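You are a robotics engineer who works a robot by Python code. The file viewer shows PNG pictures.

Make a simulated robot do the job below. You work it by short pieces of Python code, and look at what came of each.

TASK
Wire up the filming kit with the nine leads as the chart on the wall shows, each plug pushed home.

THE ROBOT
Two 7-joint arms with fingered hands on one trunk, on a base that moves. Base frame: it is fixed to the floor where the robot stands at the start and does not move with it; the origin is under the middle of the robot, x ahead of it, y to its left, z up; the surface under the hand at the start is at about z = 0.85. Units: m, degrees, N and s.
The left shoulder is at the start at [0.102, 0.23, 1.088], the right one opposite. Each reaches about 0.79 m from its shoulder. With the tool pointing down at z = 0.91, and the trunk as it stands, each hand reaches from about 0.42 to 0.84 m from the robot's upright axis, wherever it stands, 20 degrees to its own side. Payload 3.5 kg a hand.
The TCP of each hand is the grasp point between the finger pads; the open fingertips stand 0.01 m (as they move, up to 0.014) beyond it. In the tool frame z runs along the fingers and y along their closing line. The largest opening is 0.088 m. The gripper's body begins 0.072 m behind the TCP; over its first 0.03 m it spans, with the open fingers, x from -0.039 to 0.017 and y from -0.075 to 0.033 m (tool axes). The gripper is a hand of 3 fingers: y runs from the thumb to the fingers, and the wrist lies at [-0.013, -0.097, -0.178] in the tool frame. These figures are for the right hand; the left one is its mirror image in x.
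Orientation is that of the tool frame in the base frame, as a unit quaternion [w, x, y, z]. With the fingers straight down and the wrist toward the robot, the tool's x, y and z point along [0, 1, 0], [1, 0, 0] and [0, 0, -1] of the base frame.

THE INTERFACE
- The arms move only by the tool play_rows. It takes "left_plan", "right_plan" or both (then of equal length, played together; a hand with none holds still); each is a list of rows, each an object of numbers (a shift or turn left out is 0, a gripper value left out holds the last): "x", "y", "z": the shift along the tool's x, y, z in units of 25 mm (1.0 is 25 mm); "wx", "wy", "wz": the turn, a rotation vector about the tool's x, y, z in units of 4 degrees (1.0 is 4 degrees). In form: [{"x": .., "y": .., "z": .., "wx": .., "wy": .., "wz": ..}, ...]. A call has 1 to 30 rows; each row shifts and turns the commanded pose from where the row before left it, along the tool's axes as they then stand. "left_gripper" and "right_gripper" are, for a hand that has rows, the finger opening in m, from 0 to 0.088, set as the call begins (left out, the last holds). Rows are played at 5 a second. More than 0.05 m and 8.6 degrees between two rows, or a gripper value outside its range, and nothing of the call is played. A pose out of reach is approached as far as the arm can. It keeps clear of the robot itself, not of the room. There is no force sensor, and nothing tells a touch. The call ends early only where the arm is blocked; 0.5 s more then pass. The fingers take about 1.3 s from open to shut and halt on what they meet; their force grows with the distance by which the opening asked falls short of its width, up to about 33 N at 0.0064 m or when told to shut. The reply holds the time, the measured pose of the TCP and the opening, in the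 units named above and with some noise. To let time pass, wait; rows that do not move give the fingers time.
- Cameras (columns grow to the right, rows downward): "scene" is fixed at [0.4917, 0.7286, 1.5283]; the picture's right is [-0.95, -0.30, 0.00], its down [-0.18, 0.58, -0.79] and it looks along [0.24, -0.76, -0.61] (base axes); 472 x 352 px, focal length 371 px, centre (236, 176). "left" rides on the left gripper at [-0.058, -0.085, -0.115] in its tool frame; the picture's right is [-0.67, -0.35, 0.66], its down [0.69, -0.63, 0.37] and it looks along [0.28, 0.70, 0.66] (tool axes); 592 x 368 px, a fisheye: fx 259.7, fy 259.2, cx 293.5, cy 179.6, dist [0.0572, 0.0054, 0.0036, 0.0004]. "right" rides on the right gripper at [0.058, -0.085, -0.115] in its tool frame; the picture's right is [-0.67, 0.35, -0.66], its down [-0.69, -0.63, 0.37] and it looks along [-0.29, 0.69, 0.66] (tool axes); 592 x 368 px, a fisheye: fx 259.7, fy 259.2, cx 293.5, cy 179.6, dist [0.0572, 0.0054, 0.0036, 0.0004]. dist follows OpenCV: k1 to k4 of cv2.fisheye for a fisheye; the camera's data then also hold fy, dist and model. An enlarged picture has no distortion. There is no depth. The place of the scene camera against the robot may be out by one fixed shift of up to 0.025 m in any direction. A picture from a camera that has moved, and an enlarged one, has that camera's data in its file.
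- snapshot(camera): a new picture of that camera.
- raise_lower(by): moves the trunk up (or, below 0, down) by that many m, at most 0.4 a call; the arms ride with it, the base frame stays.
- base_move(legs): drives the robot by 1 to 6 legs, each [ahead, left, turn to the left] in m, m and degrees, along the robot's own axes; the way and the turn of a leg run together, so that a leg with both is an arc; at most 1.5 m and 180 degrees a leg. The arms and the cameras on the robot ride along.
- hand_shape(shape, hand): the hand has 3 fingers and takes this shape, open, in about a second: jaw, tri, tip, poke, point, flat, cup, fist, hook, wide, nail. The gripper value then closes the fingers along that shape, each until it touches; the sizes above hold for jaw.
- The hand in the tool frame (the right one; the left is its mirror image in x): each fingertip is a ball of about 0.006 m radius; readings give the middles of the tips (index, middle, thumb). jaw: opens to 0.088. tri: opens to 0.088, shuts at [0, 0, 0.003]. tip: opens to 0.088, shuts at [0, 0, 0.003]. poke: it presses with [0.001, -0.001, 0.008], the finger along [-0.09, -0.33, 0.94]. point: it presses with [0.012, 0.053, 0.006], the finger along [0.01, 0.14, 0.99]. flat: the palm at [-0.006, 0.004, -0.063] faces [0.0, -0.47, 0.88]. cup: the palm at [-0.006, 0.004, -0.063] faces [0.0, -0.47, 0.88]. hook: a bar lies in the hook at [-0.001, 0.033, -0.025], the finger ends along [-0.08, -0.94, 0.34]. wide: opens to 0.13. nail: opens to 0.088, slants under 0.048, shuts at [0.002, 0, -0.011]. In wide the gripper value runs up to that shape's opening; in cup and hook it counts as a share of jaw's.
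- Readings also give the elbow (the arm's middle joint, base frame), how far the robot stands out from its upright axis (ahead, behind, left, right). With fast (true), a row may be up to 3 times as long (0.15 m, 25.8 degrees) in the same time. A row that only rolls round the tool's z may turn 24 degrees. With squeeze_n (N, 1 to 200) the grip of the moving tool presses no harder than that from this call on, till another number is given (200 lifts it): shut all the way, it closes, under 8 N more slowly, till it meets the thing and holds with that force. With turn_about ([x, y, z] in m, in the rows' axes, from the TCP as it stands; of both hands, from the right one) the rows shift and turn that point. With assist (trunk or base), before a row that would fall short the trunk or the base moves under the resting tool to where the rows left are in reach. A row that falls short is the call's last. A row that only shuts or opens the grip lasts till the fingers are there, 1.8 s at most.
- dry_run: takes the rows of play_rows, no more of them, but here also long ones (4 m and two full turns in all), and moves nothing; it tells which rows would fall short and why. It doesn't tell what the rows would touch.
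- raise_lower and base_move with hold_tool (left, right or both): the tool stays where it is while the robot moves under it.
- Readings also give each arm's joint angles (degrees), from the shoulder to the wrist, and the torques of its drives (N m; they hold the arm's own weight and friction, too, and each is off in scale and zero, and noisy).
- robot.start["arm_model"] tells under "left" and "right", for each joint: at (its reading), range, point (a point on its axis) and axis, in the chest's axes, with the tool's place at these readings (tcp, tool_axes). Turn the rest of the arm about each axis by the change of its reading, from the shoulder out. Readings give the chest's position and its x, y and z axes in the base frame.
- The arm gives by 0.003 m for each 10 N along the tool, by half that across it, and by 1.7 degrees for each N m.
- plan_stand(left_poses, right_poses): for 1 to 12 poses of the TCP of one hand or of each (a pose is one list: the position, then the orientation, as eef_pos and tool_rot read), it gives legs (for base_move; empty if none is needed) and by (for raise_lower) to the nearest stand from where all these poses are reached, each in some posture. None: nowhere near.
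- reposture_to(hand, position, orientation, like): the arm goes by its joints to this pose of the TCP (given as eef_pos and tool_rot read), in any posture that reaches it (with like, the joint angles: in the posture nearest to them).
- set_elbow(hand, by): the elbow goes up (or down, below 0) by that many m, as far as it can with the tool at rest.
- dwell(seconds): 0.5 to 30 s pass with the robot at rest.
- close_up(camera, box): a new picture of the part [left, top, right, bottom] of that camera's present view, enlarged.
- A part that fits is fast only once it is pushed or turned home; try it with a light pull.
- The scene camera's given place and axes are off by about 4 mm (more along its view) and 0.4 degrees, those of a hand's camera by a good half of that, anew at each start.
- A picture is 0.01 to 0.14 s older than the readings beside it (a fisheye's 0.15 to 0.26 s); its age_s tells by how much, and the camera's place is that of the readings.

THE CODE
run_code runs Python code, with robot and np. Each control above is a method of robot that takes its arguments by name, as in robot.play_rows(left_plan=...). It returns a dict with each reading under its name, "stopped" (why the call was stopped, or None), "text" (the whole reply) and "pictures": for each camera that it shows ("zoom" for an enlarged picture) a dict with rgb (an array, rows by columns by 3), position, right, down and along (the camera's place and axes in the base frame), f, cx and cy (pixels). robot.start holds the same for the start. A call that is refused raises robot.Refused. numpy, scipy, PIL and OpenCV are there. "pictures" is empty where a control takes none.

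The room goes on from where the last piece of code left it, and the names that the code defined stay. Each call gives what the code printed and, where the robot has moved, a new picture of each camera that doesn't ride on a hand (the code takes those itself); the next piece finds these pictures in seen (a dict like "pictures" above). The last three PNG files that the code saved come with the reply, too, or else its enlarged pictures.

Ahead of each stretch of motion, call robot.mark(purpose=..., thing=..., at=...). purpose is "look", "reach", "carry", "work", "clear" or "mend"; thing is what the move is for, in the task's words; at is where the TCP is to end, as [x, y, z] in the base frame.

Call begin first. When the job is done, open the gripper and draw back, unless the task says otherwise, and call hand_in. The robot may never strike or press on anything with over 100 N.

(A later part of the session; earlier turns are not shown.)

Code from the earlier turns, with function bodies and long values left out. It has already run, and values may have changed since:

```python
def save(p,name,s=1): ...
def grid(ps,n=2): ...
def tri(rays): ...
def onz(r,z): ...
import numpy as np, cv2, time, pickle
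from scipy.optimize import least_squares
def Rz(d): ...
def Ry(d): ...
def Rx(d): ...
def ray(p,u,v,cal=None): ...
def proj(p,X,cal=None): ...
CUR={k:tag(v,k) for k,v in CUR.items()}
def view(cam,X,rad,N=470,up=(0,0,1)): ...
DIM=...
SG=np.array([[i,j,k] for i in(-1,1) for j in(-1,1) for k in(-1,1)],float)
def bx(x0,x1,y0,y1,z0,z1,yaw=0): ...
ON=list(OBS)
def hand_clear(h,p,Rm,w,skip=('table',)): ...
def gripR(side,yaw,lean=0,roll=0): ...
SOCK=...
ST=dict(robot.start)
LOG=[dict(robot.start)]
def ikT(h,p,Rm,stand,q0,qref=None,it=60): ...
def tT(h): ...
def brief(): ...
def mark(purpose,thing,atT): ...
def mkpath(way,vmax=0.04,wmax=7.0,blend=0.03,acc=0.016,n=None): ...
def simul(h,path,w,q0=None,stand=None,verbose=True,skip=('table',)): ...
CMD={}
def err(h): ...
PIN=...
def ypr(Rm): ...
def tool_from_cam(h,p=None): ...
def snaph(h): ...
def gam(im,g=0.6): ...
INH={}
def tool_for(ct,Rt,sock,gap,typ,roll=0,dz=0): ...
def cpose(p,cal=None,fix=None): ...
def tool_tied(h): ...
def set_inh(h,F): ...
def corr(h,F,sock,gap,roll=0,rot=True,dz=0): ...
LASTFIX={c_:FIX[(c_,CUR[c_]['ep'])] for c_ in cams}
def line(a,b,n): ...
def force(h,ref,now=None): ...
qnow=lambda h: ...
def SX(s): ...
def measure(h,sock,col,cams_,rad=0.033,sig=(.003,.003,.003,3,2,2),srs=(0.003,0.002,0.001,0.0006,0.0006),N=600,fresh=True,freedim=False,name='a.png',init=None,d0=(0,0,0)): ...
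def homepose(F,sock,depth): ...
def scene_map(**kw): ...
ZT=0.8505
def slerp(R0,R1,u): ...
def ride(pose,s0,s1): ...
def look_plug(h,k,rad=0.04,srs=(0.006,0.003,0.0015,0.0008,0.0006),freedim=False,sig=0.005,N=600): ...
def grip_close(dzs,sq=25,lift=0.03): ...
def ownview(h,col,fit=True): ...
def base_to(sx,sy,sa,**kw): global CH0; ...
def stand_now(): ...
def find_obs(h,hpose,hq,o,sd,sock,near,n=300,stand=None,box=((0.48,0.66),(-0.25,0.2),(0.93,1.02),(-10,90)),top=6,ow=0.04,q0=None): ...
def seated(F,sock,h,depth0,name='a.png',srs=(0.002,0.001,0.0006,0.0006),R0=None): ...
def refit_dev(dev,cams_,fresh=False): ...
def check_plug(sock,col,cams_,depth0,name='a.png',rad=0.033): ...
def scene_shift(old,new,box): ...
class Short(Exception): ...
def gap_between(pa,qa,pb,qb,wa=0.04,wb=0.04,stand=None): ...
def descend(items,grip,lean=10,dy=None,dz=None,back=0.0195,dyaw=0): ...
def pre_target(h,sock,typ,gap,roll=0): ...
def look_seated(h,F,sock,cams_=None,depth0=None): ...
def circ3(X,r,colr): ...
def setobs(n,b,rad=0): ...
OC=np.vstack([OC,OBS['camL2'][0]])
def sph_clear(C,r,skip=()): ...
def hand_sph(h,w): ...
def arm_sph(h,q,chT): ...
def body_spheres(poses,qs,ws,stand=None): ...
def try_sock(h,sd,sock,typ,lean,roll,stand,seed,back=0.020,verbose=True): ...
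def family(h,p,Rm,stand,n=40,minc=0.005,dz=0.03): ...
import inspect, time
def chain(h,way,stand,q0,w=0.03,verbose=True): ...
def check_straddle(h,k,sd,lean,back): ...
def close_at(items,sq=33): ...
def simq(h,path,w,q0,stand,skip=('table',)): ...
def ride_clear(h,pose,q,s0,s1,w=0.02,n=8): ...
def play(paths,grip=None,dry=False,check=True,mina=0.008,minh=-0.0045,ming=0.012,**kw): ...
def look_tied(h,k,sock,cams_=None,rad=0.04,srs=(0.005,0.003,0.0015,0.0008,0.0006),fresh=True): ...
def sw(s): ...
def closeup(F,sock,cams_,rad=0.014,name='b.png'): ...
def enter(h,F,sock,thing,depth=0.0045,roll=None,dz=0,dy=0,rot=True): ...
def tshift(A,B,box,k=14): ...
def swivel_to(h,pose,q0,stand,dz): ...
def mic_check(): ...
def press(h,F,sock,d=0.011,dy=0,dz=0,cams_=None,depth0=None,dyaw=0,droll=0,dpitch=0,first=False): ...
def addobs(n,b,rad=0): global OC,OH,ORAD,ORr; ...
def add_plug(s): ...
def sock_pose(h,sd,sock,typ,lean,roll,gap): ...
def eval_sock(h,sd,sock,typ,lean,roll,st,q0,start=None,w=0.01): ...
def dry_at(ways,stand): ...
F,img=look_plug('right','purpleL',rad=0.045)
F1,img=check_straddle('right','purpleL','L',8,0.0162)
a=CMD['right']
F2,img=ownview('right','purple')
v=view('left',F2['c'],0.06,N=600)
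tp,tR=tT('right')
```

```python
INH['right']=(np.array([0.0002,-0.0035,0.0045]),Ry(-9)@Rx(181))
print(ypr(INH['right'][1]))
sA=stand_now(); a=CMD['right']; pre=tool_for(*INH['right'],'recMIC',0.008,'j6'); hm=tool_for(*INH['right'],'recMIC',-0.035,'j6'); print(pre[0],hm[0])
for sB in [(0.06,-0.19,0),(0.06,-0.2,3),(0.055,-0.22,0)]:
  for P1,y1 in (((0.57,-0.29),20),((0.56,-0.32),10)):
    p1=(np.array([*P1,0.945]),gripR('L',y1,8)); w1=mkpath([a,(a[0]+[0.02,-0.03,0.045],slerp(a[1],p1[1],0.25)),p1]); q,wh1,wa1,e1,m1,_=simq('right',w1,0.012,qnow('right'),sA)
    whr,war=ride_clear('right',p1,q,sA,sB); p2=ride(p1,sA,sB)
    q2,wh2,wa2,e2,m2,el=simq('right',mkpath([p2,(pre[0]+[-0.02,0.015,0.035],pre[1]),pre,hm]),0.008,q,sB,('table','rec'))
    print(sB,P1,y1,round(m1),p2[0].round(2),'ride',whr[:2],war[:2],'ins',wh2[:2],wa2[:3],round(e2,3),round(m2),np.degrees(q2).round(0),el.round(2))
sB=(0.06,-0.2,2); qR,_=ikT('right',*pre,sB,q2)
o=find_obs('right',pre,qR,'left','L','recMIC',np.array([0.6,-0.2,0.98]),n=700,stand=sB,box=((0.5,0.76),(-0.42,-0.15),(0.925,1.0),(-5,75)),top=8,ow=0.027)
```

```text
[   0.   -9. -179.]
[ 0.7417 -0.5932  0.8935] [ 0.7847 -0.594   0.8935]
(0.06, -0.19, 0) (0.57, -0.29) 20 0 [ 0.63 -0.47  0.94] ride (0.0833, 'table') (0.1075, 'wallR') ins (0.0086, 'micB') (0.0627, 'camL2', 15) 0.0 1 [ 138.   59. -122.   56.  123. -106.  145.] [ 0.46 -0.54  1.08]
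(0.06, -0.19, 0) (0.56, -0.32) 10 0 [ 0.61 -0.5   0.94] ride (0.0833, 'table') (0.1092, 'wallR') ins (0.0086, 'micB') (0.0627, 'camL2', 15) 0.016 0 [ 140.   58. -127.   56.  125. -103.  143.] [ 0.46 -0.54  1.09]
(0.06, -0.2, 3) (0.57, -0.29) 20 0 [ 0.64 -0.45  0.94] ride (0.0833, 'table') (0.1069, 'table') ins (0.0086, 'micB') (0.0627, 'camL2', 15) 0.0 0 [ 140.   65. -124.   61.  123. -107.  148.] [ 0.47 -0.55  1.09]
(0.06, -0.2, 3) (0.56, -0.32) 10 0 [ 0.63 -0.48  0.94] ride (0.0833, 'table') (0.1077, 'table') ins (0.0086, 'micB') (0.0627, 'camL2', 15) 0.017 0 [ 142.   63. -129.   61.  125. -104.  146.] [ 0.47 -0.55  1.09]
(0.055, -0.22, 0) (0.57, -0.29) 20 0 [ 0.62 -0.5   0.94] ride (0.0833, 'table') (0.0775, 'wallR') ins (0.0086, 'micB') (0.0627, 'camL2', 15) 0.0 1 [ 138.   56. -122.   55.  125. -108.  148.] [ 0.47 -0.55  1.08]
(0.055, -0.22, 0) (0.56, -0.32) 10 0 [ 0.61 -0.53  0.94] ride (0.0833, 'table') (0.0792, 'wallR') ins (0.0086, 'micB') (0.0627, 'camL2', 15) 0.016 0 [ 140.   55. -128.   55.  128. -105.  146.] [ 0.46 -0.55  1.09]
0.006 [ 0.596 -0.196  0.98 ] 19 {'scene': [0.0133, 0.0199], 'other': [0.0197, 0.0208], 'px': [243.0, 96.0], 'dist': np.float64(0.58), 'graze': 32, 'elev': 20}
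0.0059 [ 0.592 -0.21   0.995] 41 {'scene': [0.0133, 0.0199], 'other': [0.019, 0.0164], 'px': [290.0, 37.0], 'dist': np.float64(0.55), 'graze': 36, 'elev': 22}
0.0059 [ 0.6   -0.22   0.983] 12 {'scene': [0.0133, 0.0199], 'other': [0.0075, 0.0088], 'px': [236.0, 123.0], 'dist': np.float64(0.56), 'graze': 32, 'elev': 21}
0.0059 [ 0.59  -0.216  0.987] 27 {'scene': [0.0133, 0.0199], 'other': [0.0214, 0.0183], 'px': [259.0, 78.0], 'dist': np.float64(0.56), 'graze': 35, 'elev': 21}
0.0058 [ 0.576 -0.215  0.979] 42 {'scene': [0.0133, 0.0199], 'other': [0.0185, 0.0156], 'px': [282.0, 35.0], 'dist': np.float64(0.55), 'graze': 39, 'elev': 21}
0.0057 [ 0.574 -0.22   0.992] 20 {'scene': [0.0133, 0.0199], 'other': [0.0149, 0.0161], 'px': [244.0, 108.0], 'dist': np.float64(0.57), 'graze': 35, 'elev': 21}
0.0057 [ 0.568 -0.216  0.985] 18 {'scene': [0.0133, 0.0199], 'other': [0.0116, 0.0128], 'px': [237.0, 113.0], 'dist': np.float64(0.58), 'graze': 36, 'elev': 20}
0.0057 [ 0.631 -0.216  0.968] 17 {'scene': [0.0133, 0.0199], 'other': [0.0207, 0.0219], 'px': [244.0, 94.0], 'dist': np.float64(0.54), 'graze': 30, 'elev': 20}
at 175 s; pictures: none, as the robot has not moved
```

```python
sB=(0.058,-0.195,1)
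for P1,y1 in (((0.57,-0.28),70),((0.59,-0.27),60),((0.57,-0.30),55),((0.6,-0.3),50)):
    p1=(np.array([*P1,0.945]),gripR('L',y1,8)); w1=mkpath([a,(a[0]+[0.02,-0.03,0.045],a[1]),p1]); q,wh1,wa1,e1,m1,el1=simq('right',w1,0.012,qnow('right'),sA)
    whr,war=ride_clear('right',p1,q,sA,sB); p2=ride(p1,sA,sB)
    w2=mkpath([p2,(pre[0]+[-0.025,0.02,0.035],Rz(12)@pre[1]),(pre[0]+[-0.01,0,0.003],pre[1]),pre,hm]); q2,wh2,wa2,e2,m2,el=simq('right',w2,0.008,q,sB,('table','rec'))
    print(P1,y1,round(m1),np.degrees(q).round(0),p2[0].round(2),'ride',whr[:2],war[:2],'ins',wh2[:2],wa2[:3],round(e2,3),round(m2),np.degrees(q2).round(0),el.round(2))
print(ride(CMD['left'],sA,sB)[0],ride_clear('left',CMD['left'],qnow('left'),sA,sB))
qR,_=ikT('right',*pre,sB,q2)
o=find_obs('right',pre,qR,'left','L','recMIC',np.array([0.62,-0.42,0.95]),n=900,stand=sB,box=((0.52,0.76),(-0.46,-0.25),(0.92,0.99),(-5,75)),top=8,ow=0.027)
```

```text
(0.57, -0.28) 70 17 [ 115.   91.  -60.  118.  117. -115.  122.] [ 0.63 -0.46  0.94] ride (0.0833, 'table') (0.021, 'wallR') ins (0.0086, 'micB') (0.0216, 'wallR', 6) 0.0 6 [ 117.   63.  -77.   57.  107. -131.  155.] [ 0.47 -0.57  1.02]
(0.59, -0.27) 60 17 [ 121.   85.  -67.  113.  118. -122.  136.] [ 0.65 -0.45  0.94] ride (0.0833, 'table') (0.0416, 'wallR') ins (0.0086, 'micB') (0.0417, 'wallR', 6) 0.0 7 [ 119.   64.  -80.   57.  108. -130.  155.] [ 0.47 -0.57  1.02]
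(0.57, -0.3) 55 17 [ 123.   91.  -69.  118.  122. -125.  141.] [ 0.63 -0.48  0.94] ride (0.0833, 'table') (0.0258, 'wallR') ins (0.0086, 'micB') (0.0266, 'wallR', 6) 0.0 6 [ 119.   64.  -80.   57.  108. -130.  155.] [ 0.47 -0.57  1.02]
(0.6, -0.3) 50 17 [ 123.   86.  -72.  110.  120. -127.  144.] [ 0.66 -0.48  0.94] ride (0.0833, 'table') (0.0395, 'wallR') ins (0.0086, 'micB') (0.04, 'wallR', 6) 0.0 7 [ 119.   64.  -81.   57.  109. -129.  155.] [ 0.47 -0.57  1.02]
[ 0.6885 -0.0479  0.99  ] ((0.0589, 'supply', 12), (0.0988, 'table', 1))
0.0057 [ 0.625 -0.391  0.926] 30 {'scene': [0.0133, 0.0199], 'other': [0.0099, 0.0084], 'px': [239.0, 118.0], 'dist': np.float64(0.39), 'graze': 47, 'elev': 21}
0.0057 [ 0.594 -0.391  0.952] 32 {'scene': [0.0133, 0.0199], 'other': [0.0063, 0.0047], 'px': [246.0, 129.0], 'dist': np.float64(0.42), 'graze': 48, 'elev': 23}
0.0057 [ 0.639 -0.391  0.932] 47 {'scene': [0.0133, 0.0199], 'other': [0.0061, 0.0045], 'px': [275.0, 71.0], 'dist': np.float64(0.37), 'graze': 48, 'elev': 23}
0.0056 [ 0.608 -0.383  0.975] 32 {'scene': [0.0133, 0.0199], 'other': [0.0049, 0.0043], 'px': [264.0, 125.0], 'dist': np.float64(0.43), 'graze': 45, 'elev': 26}
0.0056 [ 0.655 -0.392  0.937] 24 {'scene': [0.0133, 0.0199], 'other': [0.0082, 0.0099], 'px': [249.0, 127.0], 'dist': np.float64(0.38), 'graze': 41, 'elev': 24}
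0.0056 [ 0.634 -0.373  0.966] 32 {'scene': [0.0133, 0.0199], 'other': [0.0083, 0.007], 'px': [269.0, 110.0], 'dist': np.float64(0.41), 'graze': 42, 'elev': 26}
0.0056 [ 0.668 -0.402  0.963] 24 {'scene': [0.0133, 0.0199], 'other': [0.0094, 0.0074], 'px': [269.0, 134.0], 'dist': np.float64(0.38), 'graze': 39, 'elev': 28}
0.0056 [ 0.616 -0.365  0.947] 28 {'scene': [0.0133, 0.0199], 'other': [0.0115, 0.0095], 'px': [247.0, 117.0], 'dist': np.float64(0.42), 'graze': 44, 'elev': 22}
at 175 s; pictures: none, as the robot has not moved
```

```python
p1=(np.array([0.595,-0.285,0.945]),gripR('L',55,8)); w1=mkpath([a,(a[0]+[0.025,-0.035,0.048],a[1]),p1],vmax=0.035,acc=0.01)
mark('carry','purple lead, left plug',pre[0])
r=play({'right':w1},squeeze_n=16); print(ST['right_width'])
F2,img=ownview('right','purple')
cl=ride_clear('right',tT('right'),qnow('right'),stand_now(),sB),ride_clear('left',CMD['left'],qnow('left'),stand_now(),sB); print(cl); assert min(c[0] for cc in cl for c in cc)>0.02
assert F2['info'][0][1]>60
base_to(*sB); brief()
F2,img2=ownview('right','purple'); save(grid([img,img2],2),'a.png',1); save(scene_map(),'b.png',1)
```

```text
0.0041
right [(106, 98, 0.04)] in tool [-0.7 -3.7  4.8] [   1.38   -9.6  -177.91] 0.0041
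(((0.0838, 'table', 12), (0.0392, 'wallR', 6)), ((0.0595, 'supply', 12), (0.1, 'table', 1)))
stand [ 0.06  -0.201  1.43 ] stopped None
t 179.9 stand [ 0.06  -0.201  1.43 ] chest [0.1775, -0.1768, 0.9499]
  left [ 0.6884 -0.0507  0.9897] w 0.0269 q [134.7, 70.1, -78.7, 93.8, 122.9, -82.2, 33.4] elbow [0.419 0.213 1.09 ]
  right [ 0.6542 -0.4712  0.945 ] w 0.0042 q [124.0, 86.8, -71.5, 113.5, 119.5, -123.7, 140.4] elbow [ 0.389 -0.659  1.058]
right [(104, 95, 0.05)] in tool [-0.7 -3.6  5.1] [   1.27   -9.44 -176.42] 0.0042
at 180 s; pictures: scene, a.png, b.png
```

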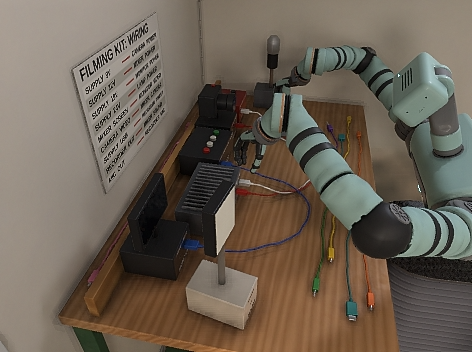

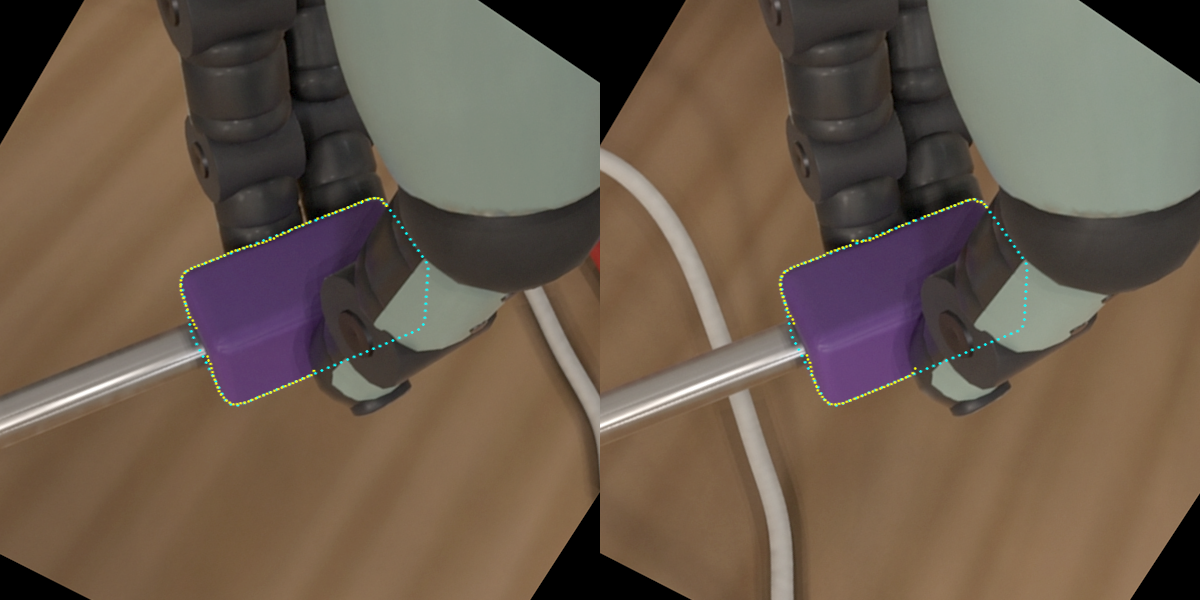

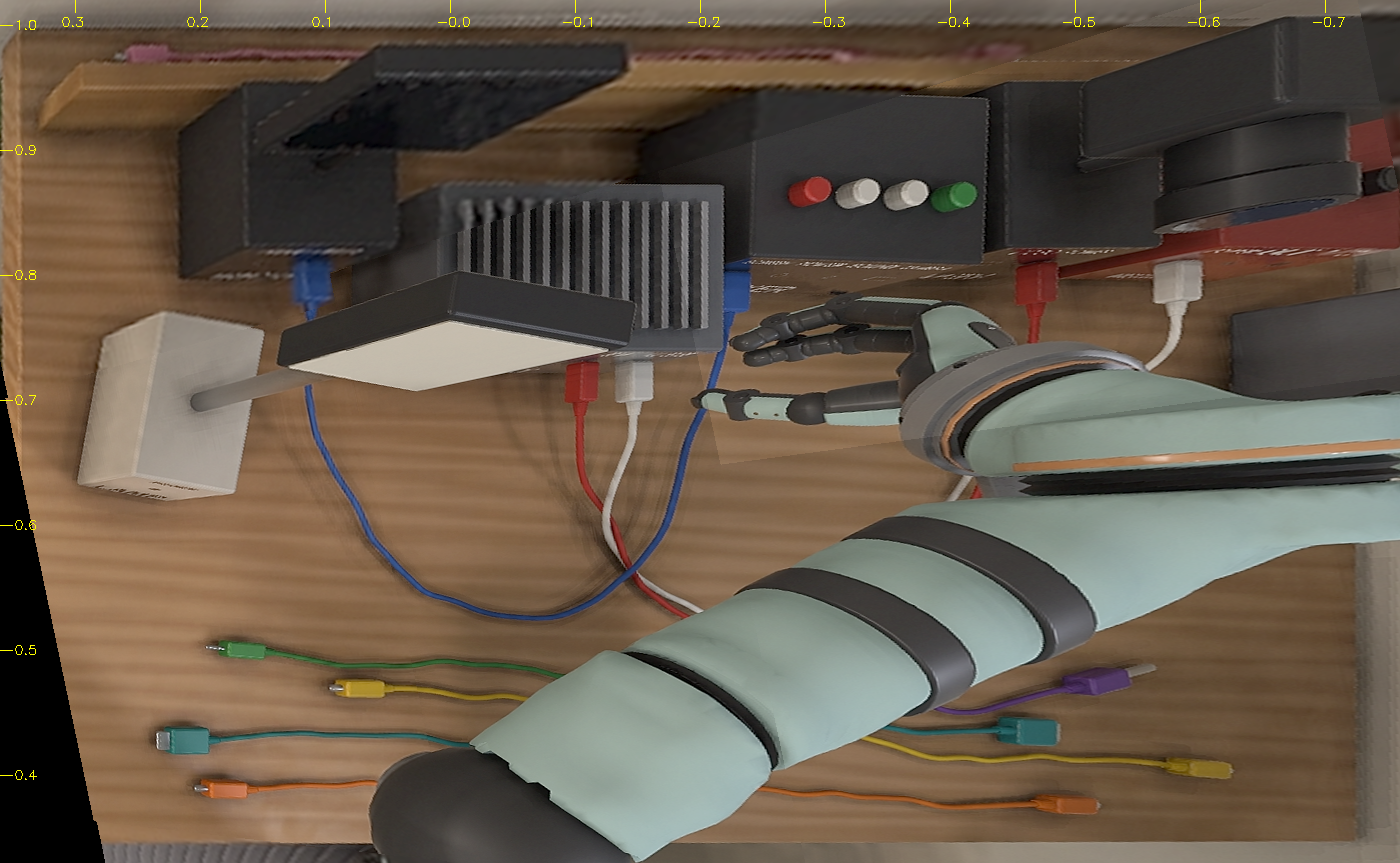

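```python
INH['right']=(np.array([-0.0005,-0.0036,0.0048]),Rz(1.2)@Ry(-9.5)@Rx(180)); a=CMD['right']; b=CMD['left']
t=tool_for(*INH['right'],'recMIC',0.009,'j6'); pre=(t[0]-np.array([-0.0003,0.0028,-0.002]),t[1])
pr=mkpath([a,(pre[0]+[-0.028,0.025,0.035],Rz(14)@pre[1]),(pre[0]+[-0.008,0.002,0.004],pre[1]),pre],vmax=0.025,acc=0.007,blend=0.02)
ob=(np.array([0.632,-0.375,0.955]),gripR('L',30,10)); pl=mkpath([b,(np.array([0.645,-0.22,0.98]),slerp(b[1],ob[1],0.5)),ob],n=len(pr)+1)
ql=simul('left',pl,0.027); qr=simul('right',pr,0.008); print(gap_between(ob,ql,pre,qr,0.027,0.008))
r=play({'left':pl+[ob],'right':pr+[pre]*2},squeeze_n=26); print(ST['right_width'])
F=measure('right','recMIC','purple',['left','right','scene'])
```

```text
left 12 rows; hand (0.0581, 'supply', 12, 0) arm (0.0964, 'table', 1, 11) ikerr 0.0002 margin (29, 1, 7) q [141.  21. -78.  67. 116. -75.  38.] elbow [ 0.477 -0.032  1.086]
right 11 rows; hand (0.0059, 'micB', 15, 10) arm (0.0348, 'wallR', 6, 0) ikerr 0.0001 margin (6, 7, 8) q [ 122.   75.  -85.   77.  117. -133.  165.] elbow [ 0.44  -0.617  1.036]
0.076
0.0024
  tie left [] 42 patches [ 2.1  0.6 -2.7] [0.05 0.02 0.14] rms 0.3
  NOT TIED right
  tie scene [] 1 patches [-0.3 -0.1  0.1] [-0.    0.   -0.01] rms 0.01
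  sigma tip mm [0.34 0.4  0.33] deg [0.6 0.3 0.3] fix {'left': [2.0, 0.7, -2.7], 'right': [1.2, -3.8, -1.5], 'scene': [-0.6, 1.8, 0.9]}
tip-socket mm [-3.7  -4.27  5.81] ypr [-4.81  3.38  2.07] [(90, 82, 0.08), (123, 113, 0.09), (118, 109, 0.09)] D [29.9 14.7 14.6] in tool [ 1.7 -5.1  3.3] [   5.45  -13.09 -177.31]
at 183 s; pictures: scene, a.png
```

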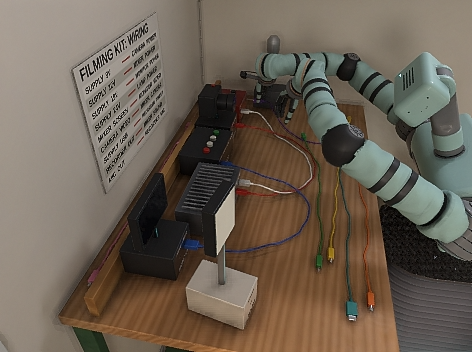

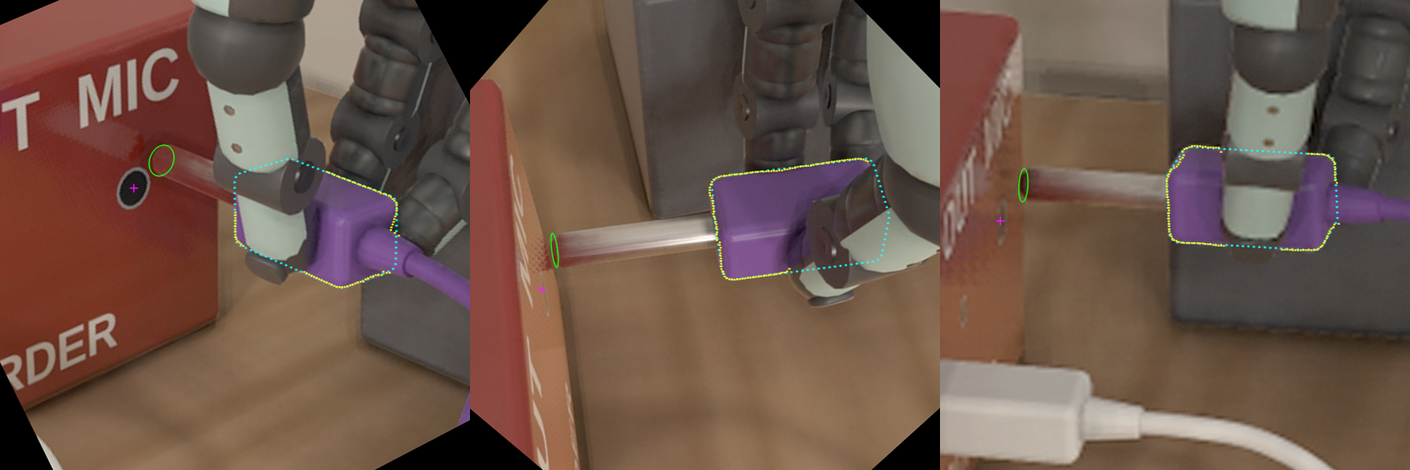

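```python
brief(); print(err('right'),CMD['right'][0],tool_from_cam('right')[0],ST['right_fingertips']); print(SOCK['recMIC'])
F=measure('right','recMIC','purple',['left','right','scene'])
save(gam(CUR['left']['rgb'],0.7),'b.png',2); save(scene_map(),'c.png',1)
```

```text
t 183.2 stand [ 0.058 -0.2    1.43 ] chest [0.1757, -0.1755, 0.9498]
  left [ 0.632  -0.3721  0.9542] w 0.0269 q [140.5, 21.8, -77.9, 68.1, 115.5, -75.7, 39.0] elbow [ 0.476 -0.029  1.089]
  right [ 0.7409 -0.5927  0.9021] w 0.0024 q [122.8, 74.4, -86.6, 77.4, 117.7, -134.1, 167.3] elbow [ 0.441 -0.616  1.045]
(array([-0.8,  3.5,  6.3]), array([-1.29,  0.04, -0.53])) [ 0.7416 -0.5961  0.8958] [ 0.7437 -0.5916  0.902 ] [[0.0055, 0.0076, 0.0043], [-0.0106, 0.0062, 0.0029], [0.0016, -0.013, 0.0038]]
(np.float64(0.7955668073373222), np.float64(-0.5908185520571833), np.float64(-1.124701767397009))
  tie left [] 43 patches [ 2.4  0.2 -2.9] [0.05 0.02 0.13] rms 0.3
  tie right [] 26 patches [ 1.5 -4.6 -1.5] [ 0.01  0.01 -0.13] rms 0.27
  NOT TIED scene
  sigma tip mm [0.07 0.26 0.29] deg [0.7 0.3 0.3] fix {'left': [2.2, 0.4, -2.8], 'right': [1.5, -4.6, -1.6], 'scene': [-0.7, 2.4, 1.4]}
tip-socket mm [-3.42 -4.96  6.05] ypr [-4.98  3.08  2.4 ] [(90, 77, 0.14), (123, 112, 0.08), (118, 111, 0.11)] D [29.9 14.7 14.6] in tool [ 1.9 -5.3  3.1] [   5.5   -12.77 -177.  ]
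at 183 s; pictures: a.png, b.png, c.png
```

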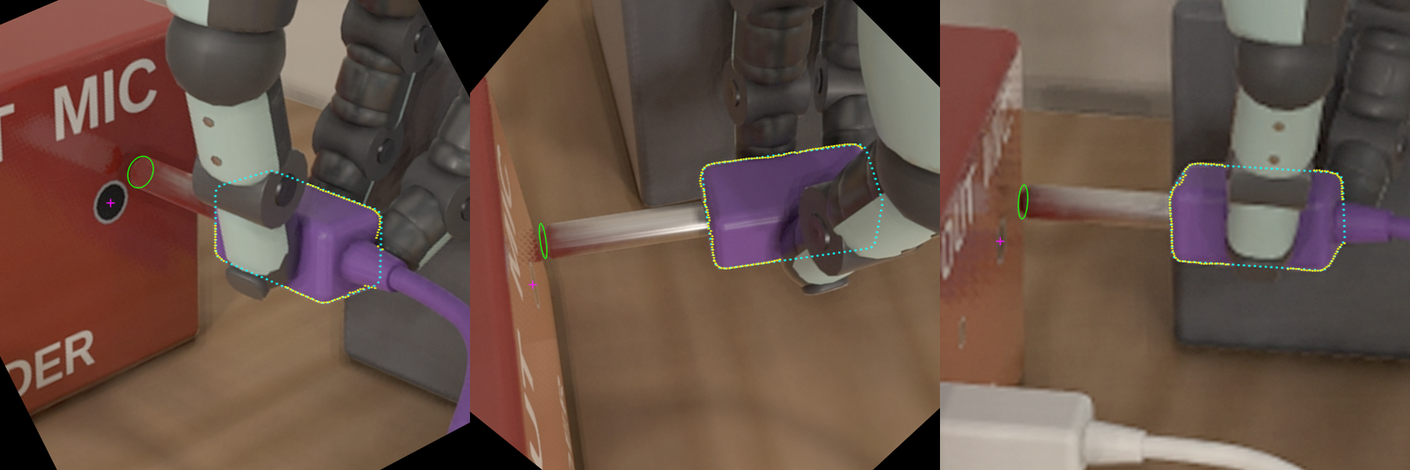

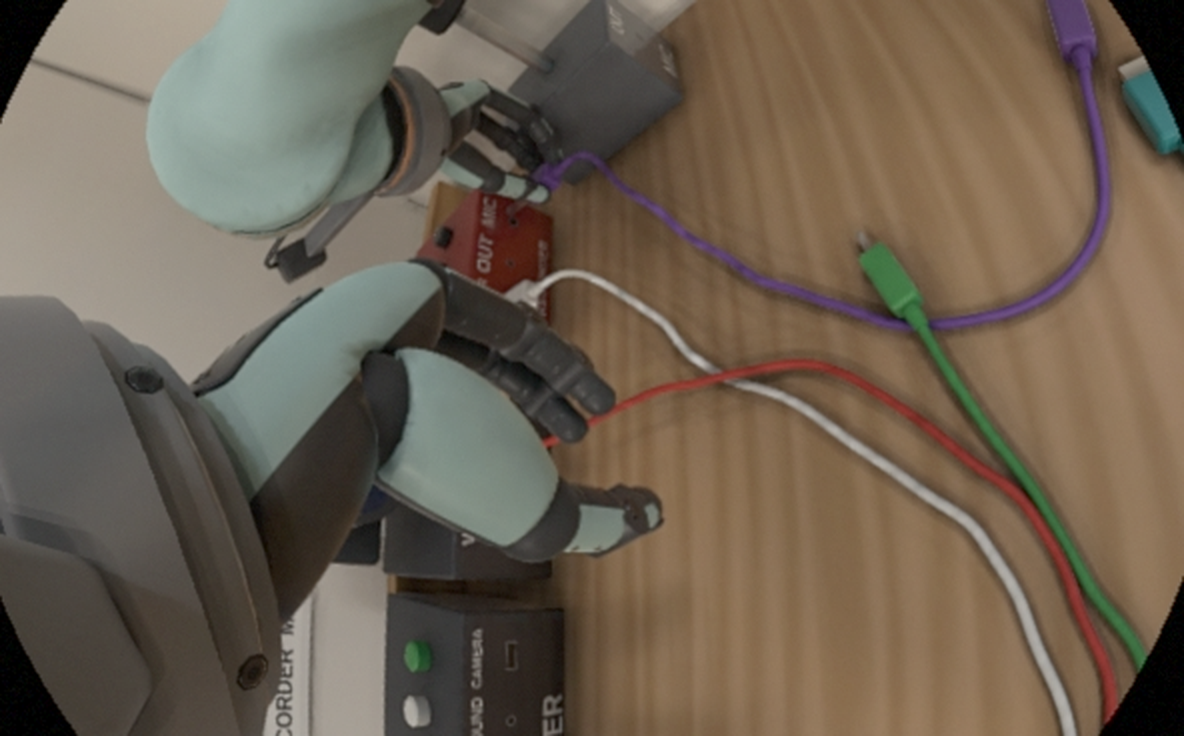

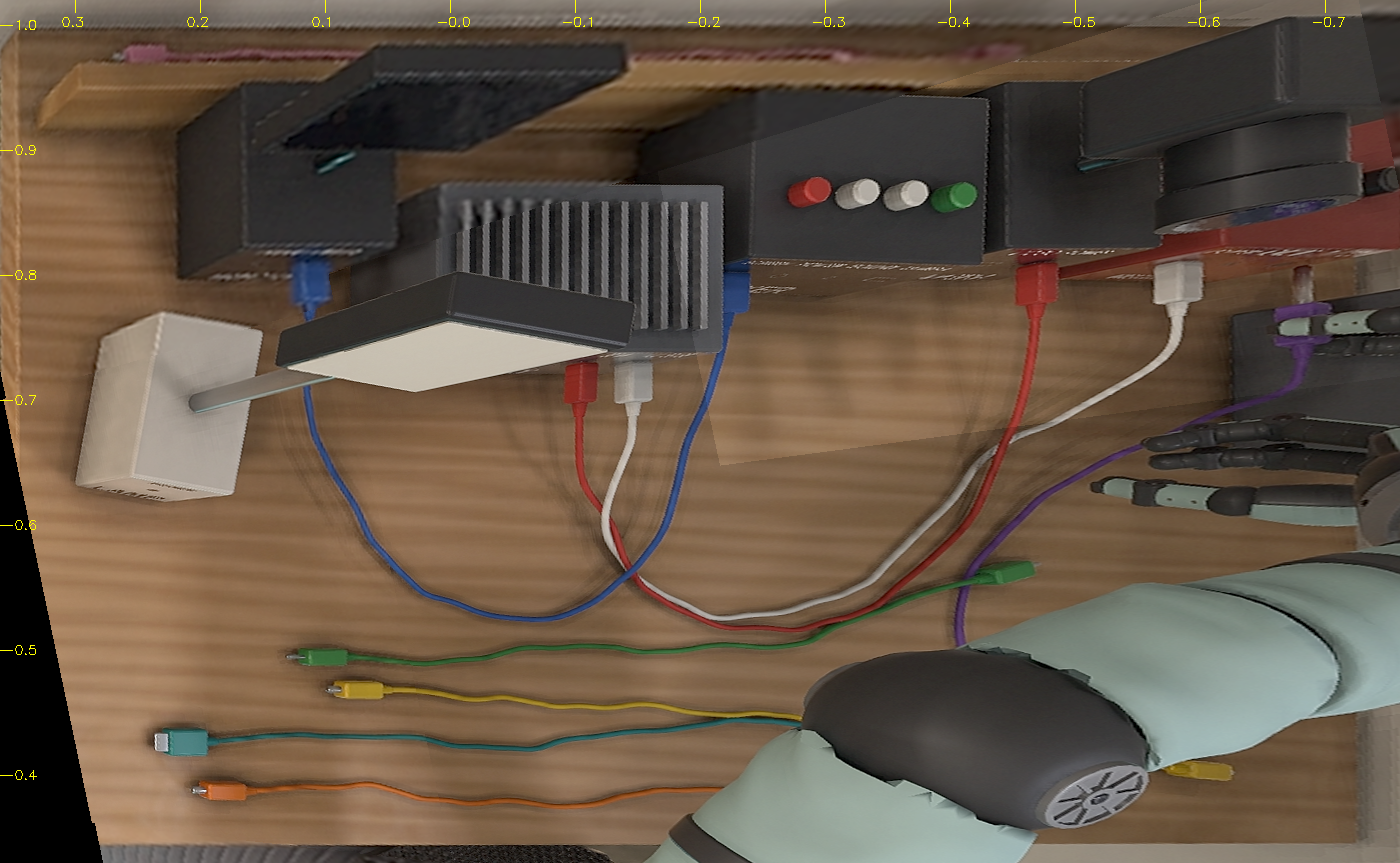

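```python
ref=dict(ST); a=CMD['right']; t=(a[0]+[-0.003,0.0088,0.0008],a[1]); m=(a[0]+[-0.001,0.006,0.005],a[1])
mark('mend','purple lead, left plug',t[0])
r=play({'right':[m,(t[0]+[0,0,0.002],t[1]),t,t,t]},minh=-0.01); print('released force',force('right',ref),err('right'))
time.sleep(0.8); mic_check()
LASTFIX['right']=np.array([0.0015,-0.0046,-0.0015,0,0,0])*2
F=measure('right','recMIC','purple',['left','right','scene'])
```

```text
released force [-3.2  6.  13.6] (array([ 1.4,  0.2, -0.8]), array([ 0.05, -0.03,  0.04]))
mic head shift px (np.float64(-0.26), np.float64(-0.35), 0.97)
  tie left [] 38 patches [ 1.   0.1 -0.8] [ 0.02 -0.03 -0.04] rms 0.23
  tie right [] 33 patches [ 2.6 -3.4 -2.4] [-0.02  0.02 -0.11] rms 0.26
  tie scene [] 1 patches [-0.2  0.1 -0.2] [ 0.01  0.   -0.  ] rms 0.0
  sigma tip mm [0.07 0.24 0.26] deg [0.6 0.3 0.3] fix {'left': [0.7, 0.3, -0.6], 'right': [2.6, -3.5, -2.6], 'scene': [-1.0, 2.7, 1.7]}
tip-socket mm [-5.37  0.65 -0.46] ypr [-3.57  3.99  3.9 ] [(96, 84, 0.08), (125, 108, 0.11), (117, 103, 0.07)] D [29.9 14.7 14.6] in tool [ 1.8 -4.9  3. ] [   4.69  -13.49 -176.6 ]
at 185 s; pictures: scene, a.png
```

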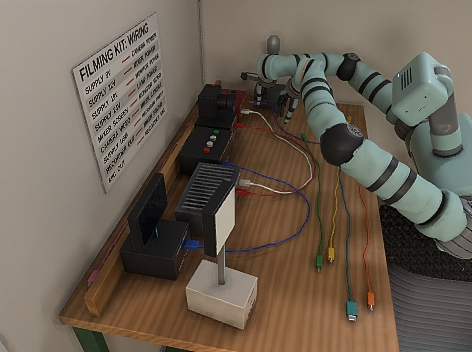

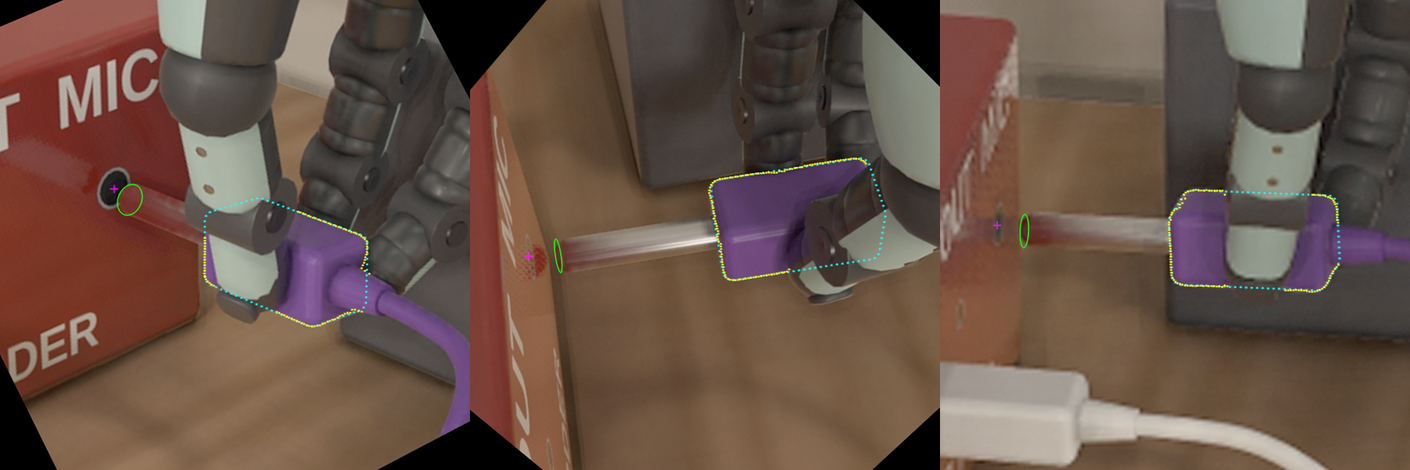

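```python
vs={c_:view(c_,[0.715,-0.64,0.885],0.085,N=700) for c_ in ('left','right','scene')}
def drawbox(v,b,colr=(0,255,0),im=None):
    im=gam(v['rgb'],0.6).copy() if im is None else im; C=b[0]+(SG*b[1])@b[2].T; uv=proj(v,C)
    for i in range(8):
        for j in range(i):
            if (SG[i]!=SG[j]).sum()==1: cv2.line(im,tuple(int(round(u)) for u in uv[i]),tuple(int(round(u)) for u in uv[j]),colr,1)
    return im
b_=bx(0.651,0.771,-0.71,-0.639,ZT-0.001,0.921)
save(grid([drawbox(vs[c_],b_) for c_ in ('left','right')],2),'a.png',1); save(drawbox(vs['scene'],b_),'b.png',1)
```

```text
at 185 s; pictures: a.png, b.png
```

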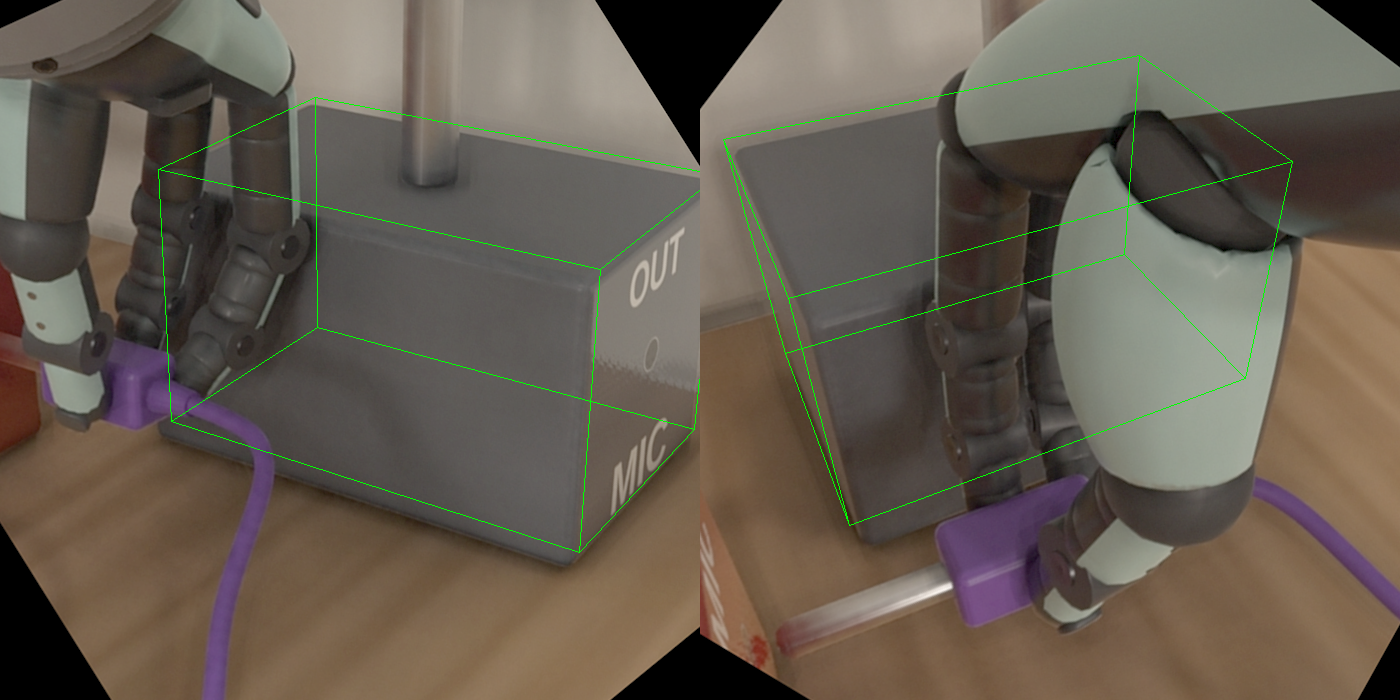

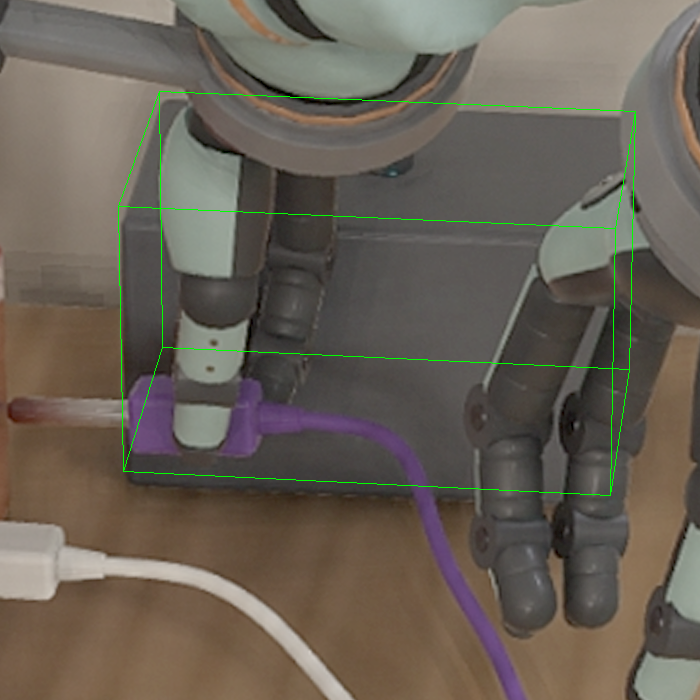

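```python
clk=[('left',(-1,1,-1),(568,569)),('left',(1,1,-1),(157,436)),('left',(-1,1,1),(593,284)),('left',(1,-1,1),(313,101)),('right',(1,1,-1),(165,548)),('right',(1,1,1),(110,322)),('right',(1,-1,1),(32,148)),('scene',(1,1,-1),(127,484)),('scene',(1,1,1),(123,222)),('scene',(1,-1,1),(163,99)),('scene',(-1,-1,1),(633,119))]
def bres(x):
    r=[]
    for c_,sg,uv in clk:
        X=np.r_[x[:2],0]+Rz(x[2])@np.array([sg[0]*x[3],sg[1]*x[4],0]); X[2]=x[5] if sg[2]>0 else 0.8497; r+=list((proj(vs[c_],X)-uv)*(0.5 if c_=='scene' else 1))
    return np.array(r)
s=least_squares(bres,[0.711,-0.668,0,0.06,0.0355,0.921],x_scale=[1e-3,1e-3,1,1e-3,1e-3,1e-3]); x=s.x; print(x,np.abs(s.fun).max())
o_,d_=ray(vs['left'],651,355); n_=Rz(x[2])[:,0]; P0_=np.r_[x[:2],0]-n_*x[3]; t_=(P0_-o_)@n_/(d_@n_); print('socket',o_+t_*d_,'face centre',P0_)
print('stalk',onz(ray(vs['left'],431,178),x[5]))
MICB=x.copy()
```

```text
[ 0.7097 -0.6689  0.4736  0.0596  0.0379  0.9206] 2.8733724890266785
socket [ 0.65   -0.6713  0.8876] face centre [ 0.65   -0.6694  0.    ]
stalk [ 0.7106 -0.6706  0.9206]
at 185 s; pictures: none, as the robot has not moved
```

```python
setobs('micB',(np.array([0.7097,-0.669,0.8845]),np.array([0.0598,0.038,0.0362]),Rz(0.47))); SOCK['mic']=(0.650,-0.6695,0.47)
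for n_ in ('micS','micH'): OC[ON.index(n_)][:2]=[0.7097,-0.669]
tp,tR=tool_tied('right'); ctr=tp+tR@[-0.005,0.025,-0.02]
vs={c_:view(c_,ctr,0.04,N=470) for c_ in ('left','right','scene')}
ims=[]
for c_,v in vs.items():
    im=gam(v['rgb'],0.5).copy(); s=hand_sph('right',0.008); W=tp+s[:,:3]@tR.T; t,Rc=cpose(v)
    for X,rr in list(zip(W,s[:,3]))[:20]:
        cv2.circle(im,tuple(int(u) for u in proj(v,X)),int(rr*v['f']/((X-t)@Rc[:,2])),(255,0,255),1)
    ims.append(im)
save(grid(ims,3),'a.png',1); save(grid([gam(v['rgb'],0.5) for v in vs.values()],3),'b.png',1); print(tp,tT('right')[0])
```

```text
[ 0.7432 -0.5912  0.8944] [ 0.74   -0.5872  0.8958]
at 185 s; pictures: a.png, b.png
```

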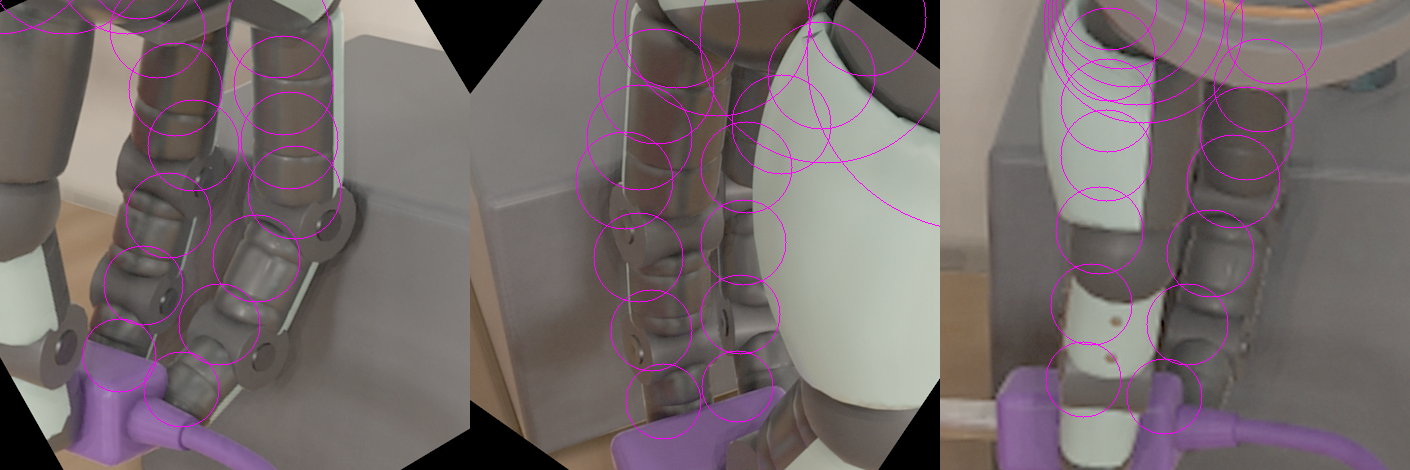

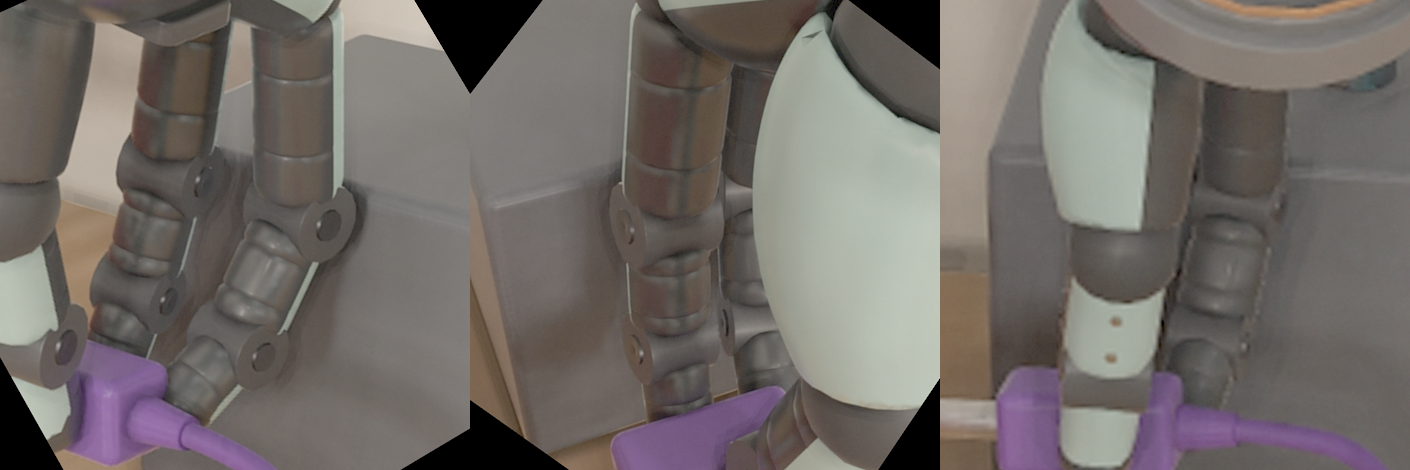

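```python
for nm,a_,b_ in (('PIP',(329,225),(337,206)),('DIP',(263,357),(304,346))):
    X,e=tri([ray(vs['left'],*a_),ray(vs['scene'],*b_)]); print(nm,X,e,'tool',(tR.T@(X-tp)*1000).round(1),'rel plug',(F['R'].T@(X-F['c'])*1000).round(1))
for nm,a_,xx in (('iPIP',(204,181),0.002),('iDIP',(168,299),0.0)):
    o_,d_=ray(vs['left'],*a_); t_=(xx-(o_-tp)@tR[:,0])/(d_@tR[:,0]); X=o_+t_*d_; print(nm,X,(tR.T@(X-tp)*1000).round(1))
print(F['c'])
```

```text
PIP [ 0.7178 -0.6195  0.9183] [0.04, 0.04] tool [-21.1  28.4 -27.6] rel plug [-26.7 -33.5  27.1]
DIP [ 0.7219 -0.6068  0.8977] [0.04, 0.04] tool [-20.5  15.6  -6.7] rel plug [-22.3 -21.9   6. ]
iPIP [ 0.7406 -0.615   0.9222] [  2.   23.9 -27.8]
iDIP [ 0.7418 -0.6064  0.903 ] [ 0.  15.2 -8.7]
[ 0.7455 -0.5864  0.8917]
at 185 s; pictures: none, as the robot has not moved
```

```python
_hand_sph1=hand_sph
def hand_sph(h,w):
    s=_hand_sph1(h,w).copy()
    for k in (0,12):
        s[k+1:k+8,1]+=np.array([0.002,0.002,0.0025,0.0025,0.0015,0.0005,0])
    return s
set_inh('right',F); st=stand_now()
for roll in (3.9,-5,-9,-14):
    t1=corr('right',F,'recMIC',0.004,roll=roll); t2=corr('right',F,'recMIC',-0.030,roll=roll); t3=corr('right',F,'recMIC',-0.036,roll=roll)
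    pth=line(CMD['right'],t1,4)+line(t1,t2,6); o=simq('right',pth,0.006,qnow('right'),st,('table','rec')); o2=simq('right',pth,0.006,qnow('right'),st,('table','rec','micB')); q3,e3=ikT('right',*t3,st,o[0])
    print(roll,o[1:3],o2[1],round(o[3],4),round(o[4]),np.degrees(o[0]).round(0),round(e3,4),'face',hand_clear('right',*t2,0.006,[n for n in ON if n!='rec']),min(gap_between(CMD['left'],qnow('left'),p_,o[0],0.027,0.006) for p_ in (t1,t2)))
```

```text
3.9 ((-0.0011, 'micB', 15, 9), (0.0585, 'wallR', 6, 3)) (0.0314, 'micS', 15, 3) 0.0002 5 [ 119.   72.  -82.   73.  107. -124.  157.] 0.0002 face (0.0095, 'rec', 0) 0.063
-5 ((0.0049, 'micB', 15, 9), (0.0593, 'camL2', 15, 9)) (0.0344, 'camL2', 44, 9) 0.0002 3 [ 120.   70.  -85.   75.  104. -129.  162.] 0.0002 face (0.0095, 'rec', 0) 0.035
-9 ((0.0058, 'micB', 15, 0), (0.0505, 'camL2', 15, 9)) (0.023, 'camL2', 44, 9) 0.0002 0 [ 120.   69.  -87.   76.  103. -131.  163.] 0.0002 face (0.0095, 'rec', 0) 0.022
-14 ((0.0068, 'micB', 15, 0), (0.0411, 'camL2', 15, 9)) (0.011, 'camL2', 44, 9) 0.0001 0 [ 128.   67. -101.   76.  103. -127.  164.] 0.0002 face (0.0095, 'rec', 0) 0.007
at 185 s; pictures: none, as the robot has not moved
```

```python
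t1=corr('right',F,'recMIC',0.0035,roll=-6.5); mark('carry','purple lead, left plug',t1[0])
pr=line(CMD['right'],t1,4)+[t1]*2
if play({'right':pr},dry=True):
    r=play({'right':pr}); print(err('right')); brief(); time.sleep(0.5)
    F=measure('right','recMIC','purple',['left','right','scene']); closeup(F,'recMIC',['left','right','scene'])
```

```text
DRY ok
(array([ 1.3,  0.2, -1.1]), array([0.1 , 0.09, 0.02]))
t 185.8 stand [ 0.06  -0.202  1.43 ] chest [0.1774, -0.1778, 0.9492]
  left [ 0.6324 -0.3767  0.9543] w 0.0269 q [140.6, 22.0, -77.7, 68.4, 115.7, -75.7, 38.9] elbow [ 0.474 -0.031  1.09 ]
  right [ 0.7416 -0.5902  0.8936] w 0.0034 q [122.0, 75.7, -88.4, 87.3, 109.2, -134.1, 170.9] elbow [ 0.435 -0.62   1.04 ]
  tie left [] 33 patches [ 0.5 -0.2 -0.9] [ 0.   -0.03  0.  ] rms 0.19
  tie right [] 40 patches [ 2.  -3.5 -1.4] [-0.01  0.07 -0.05] rms 0.48
  tie scene [] 1 patches [-0.5 -0.  -0.1] [ 0.    0.01 -0.01] rms 0.01
  sigma tip mm [0.08 0.33 0.39] deg [0.8 0.4 0.4] fix {'left': [0.2, 0.0, -0.8], 'right': [2.0, -3.5, -1.4], 'scene': [-0.6, 1.5, 0.9]}
tip-socket mm [-3.21  2.05  0.06] ypr [ 1.54  0.06 -5.84] [(82, 77, 0.12), (120, 95, 0.09), (114, 110, 0.11)] D [29.9 14.7 14.6] in tool [ 2.  -5.1  2.7] [   3.31  -13.28 -175.74]
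at 186 s; pictures: scene, a.png, b.png
```

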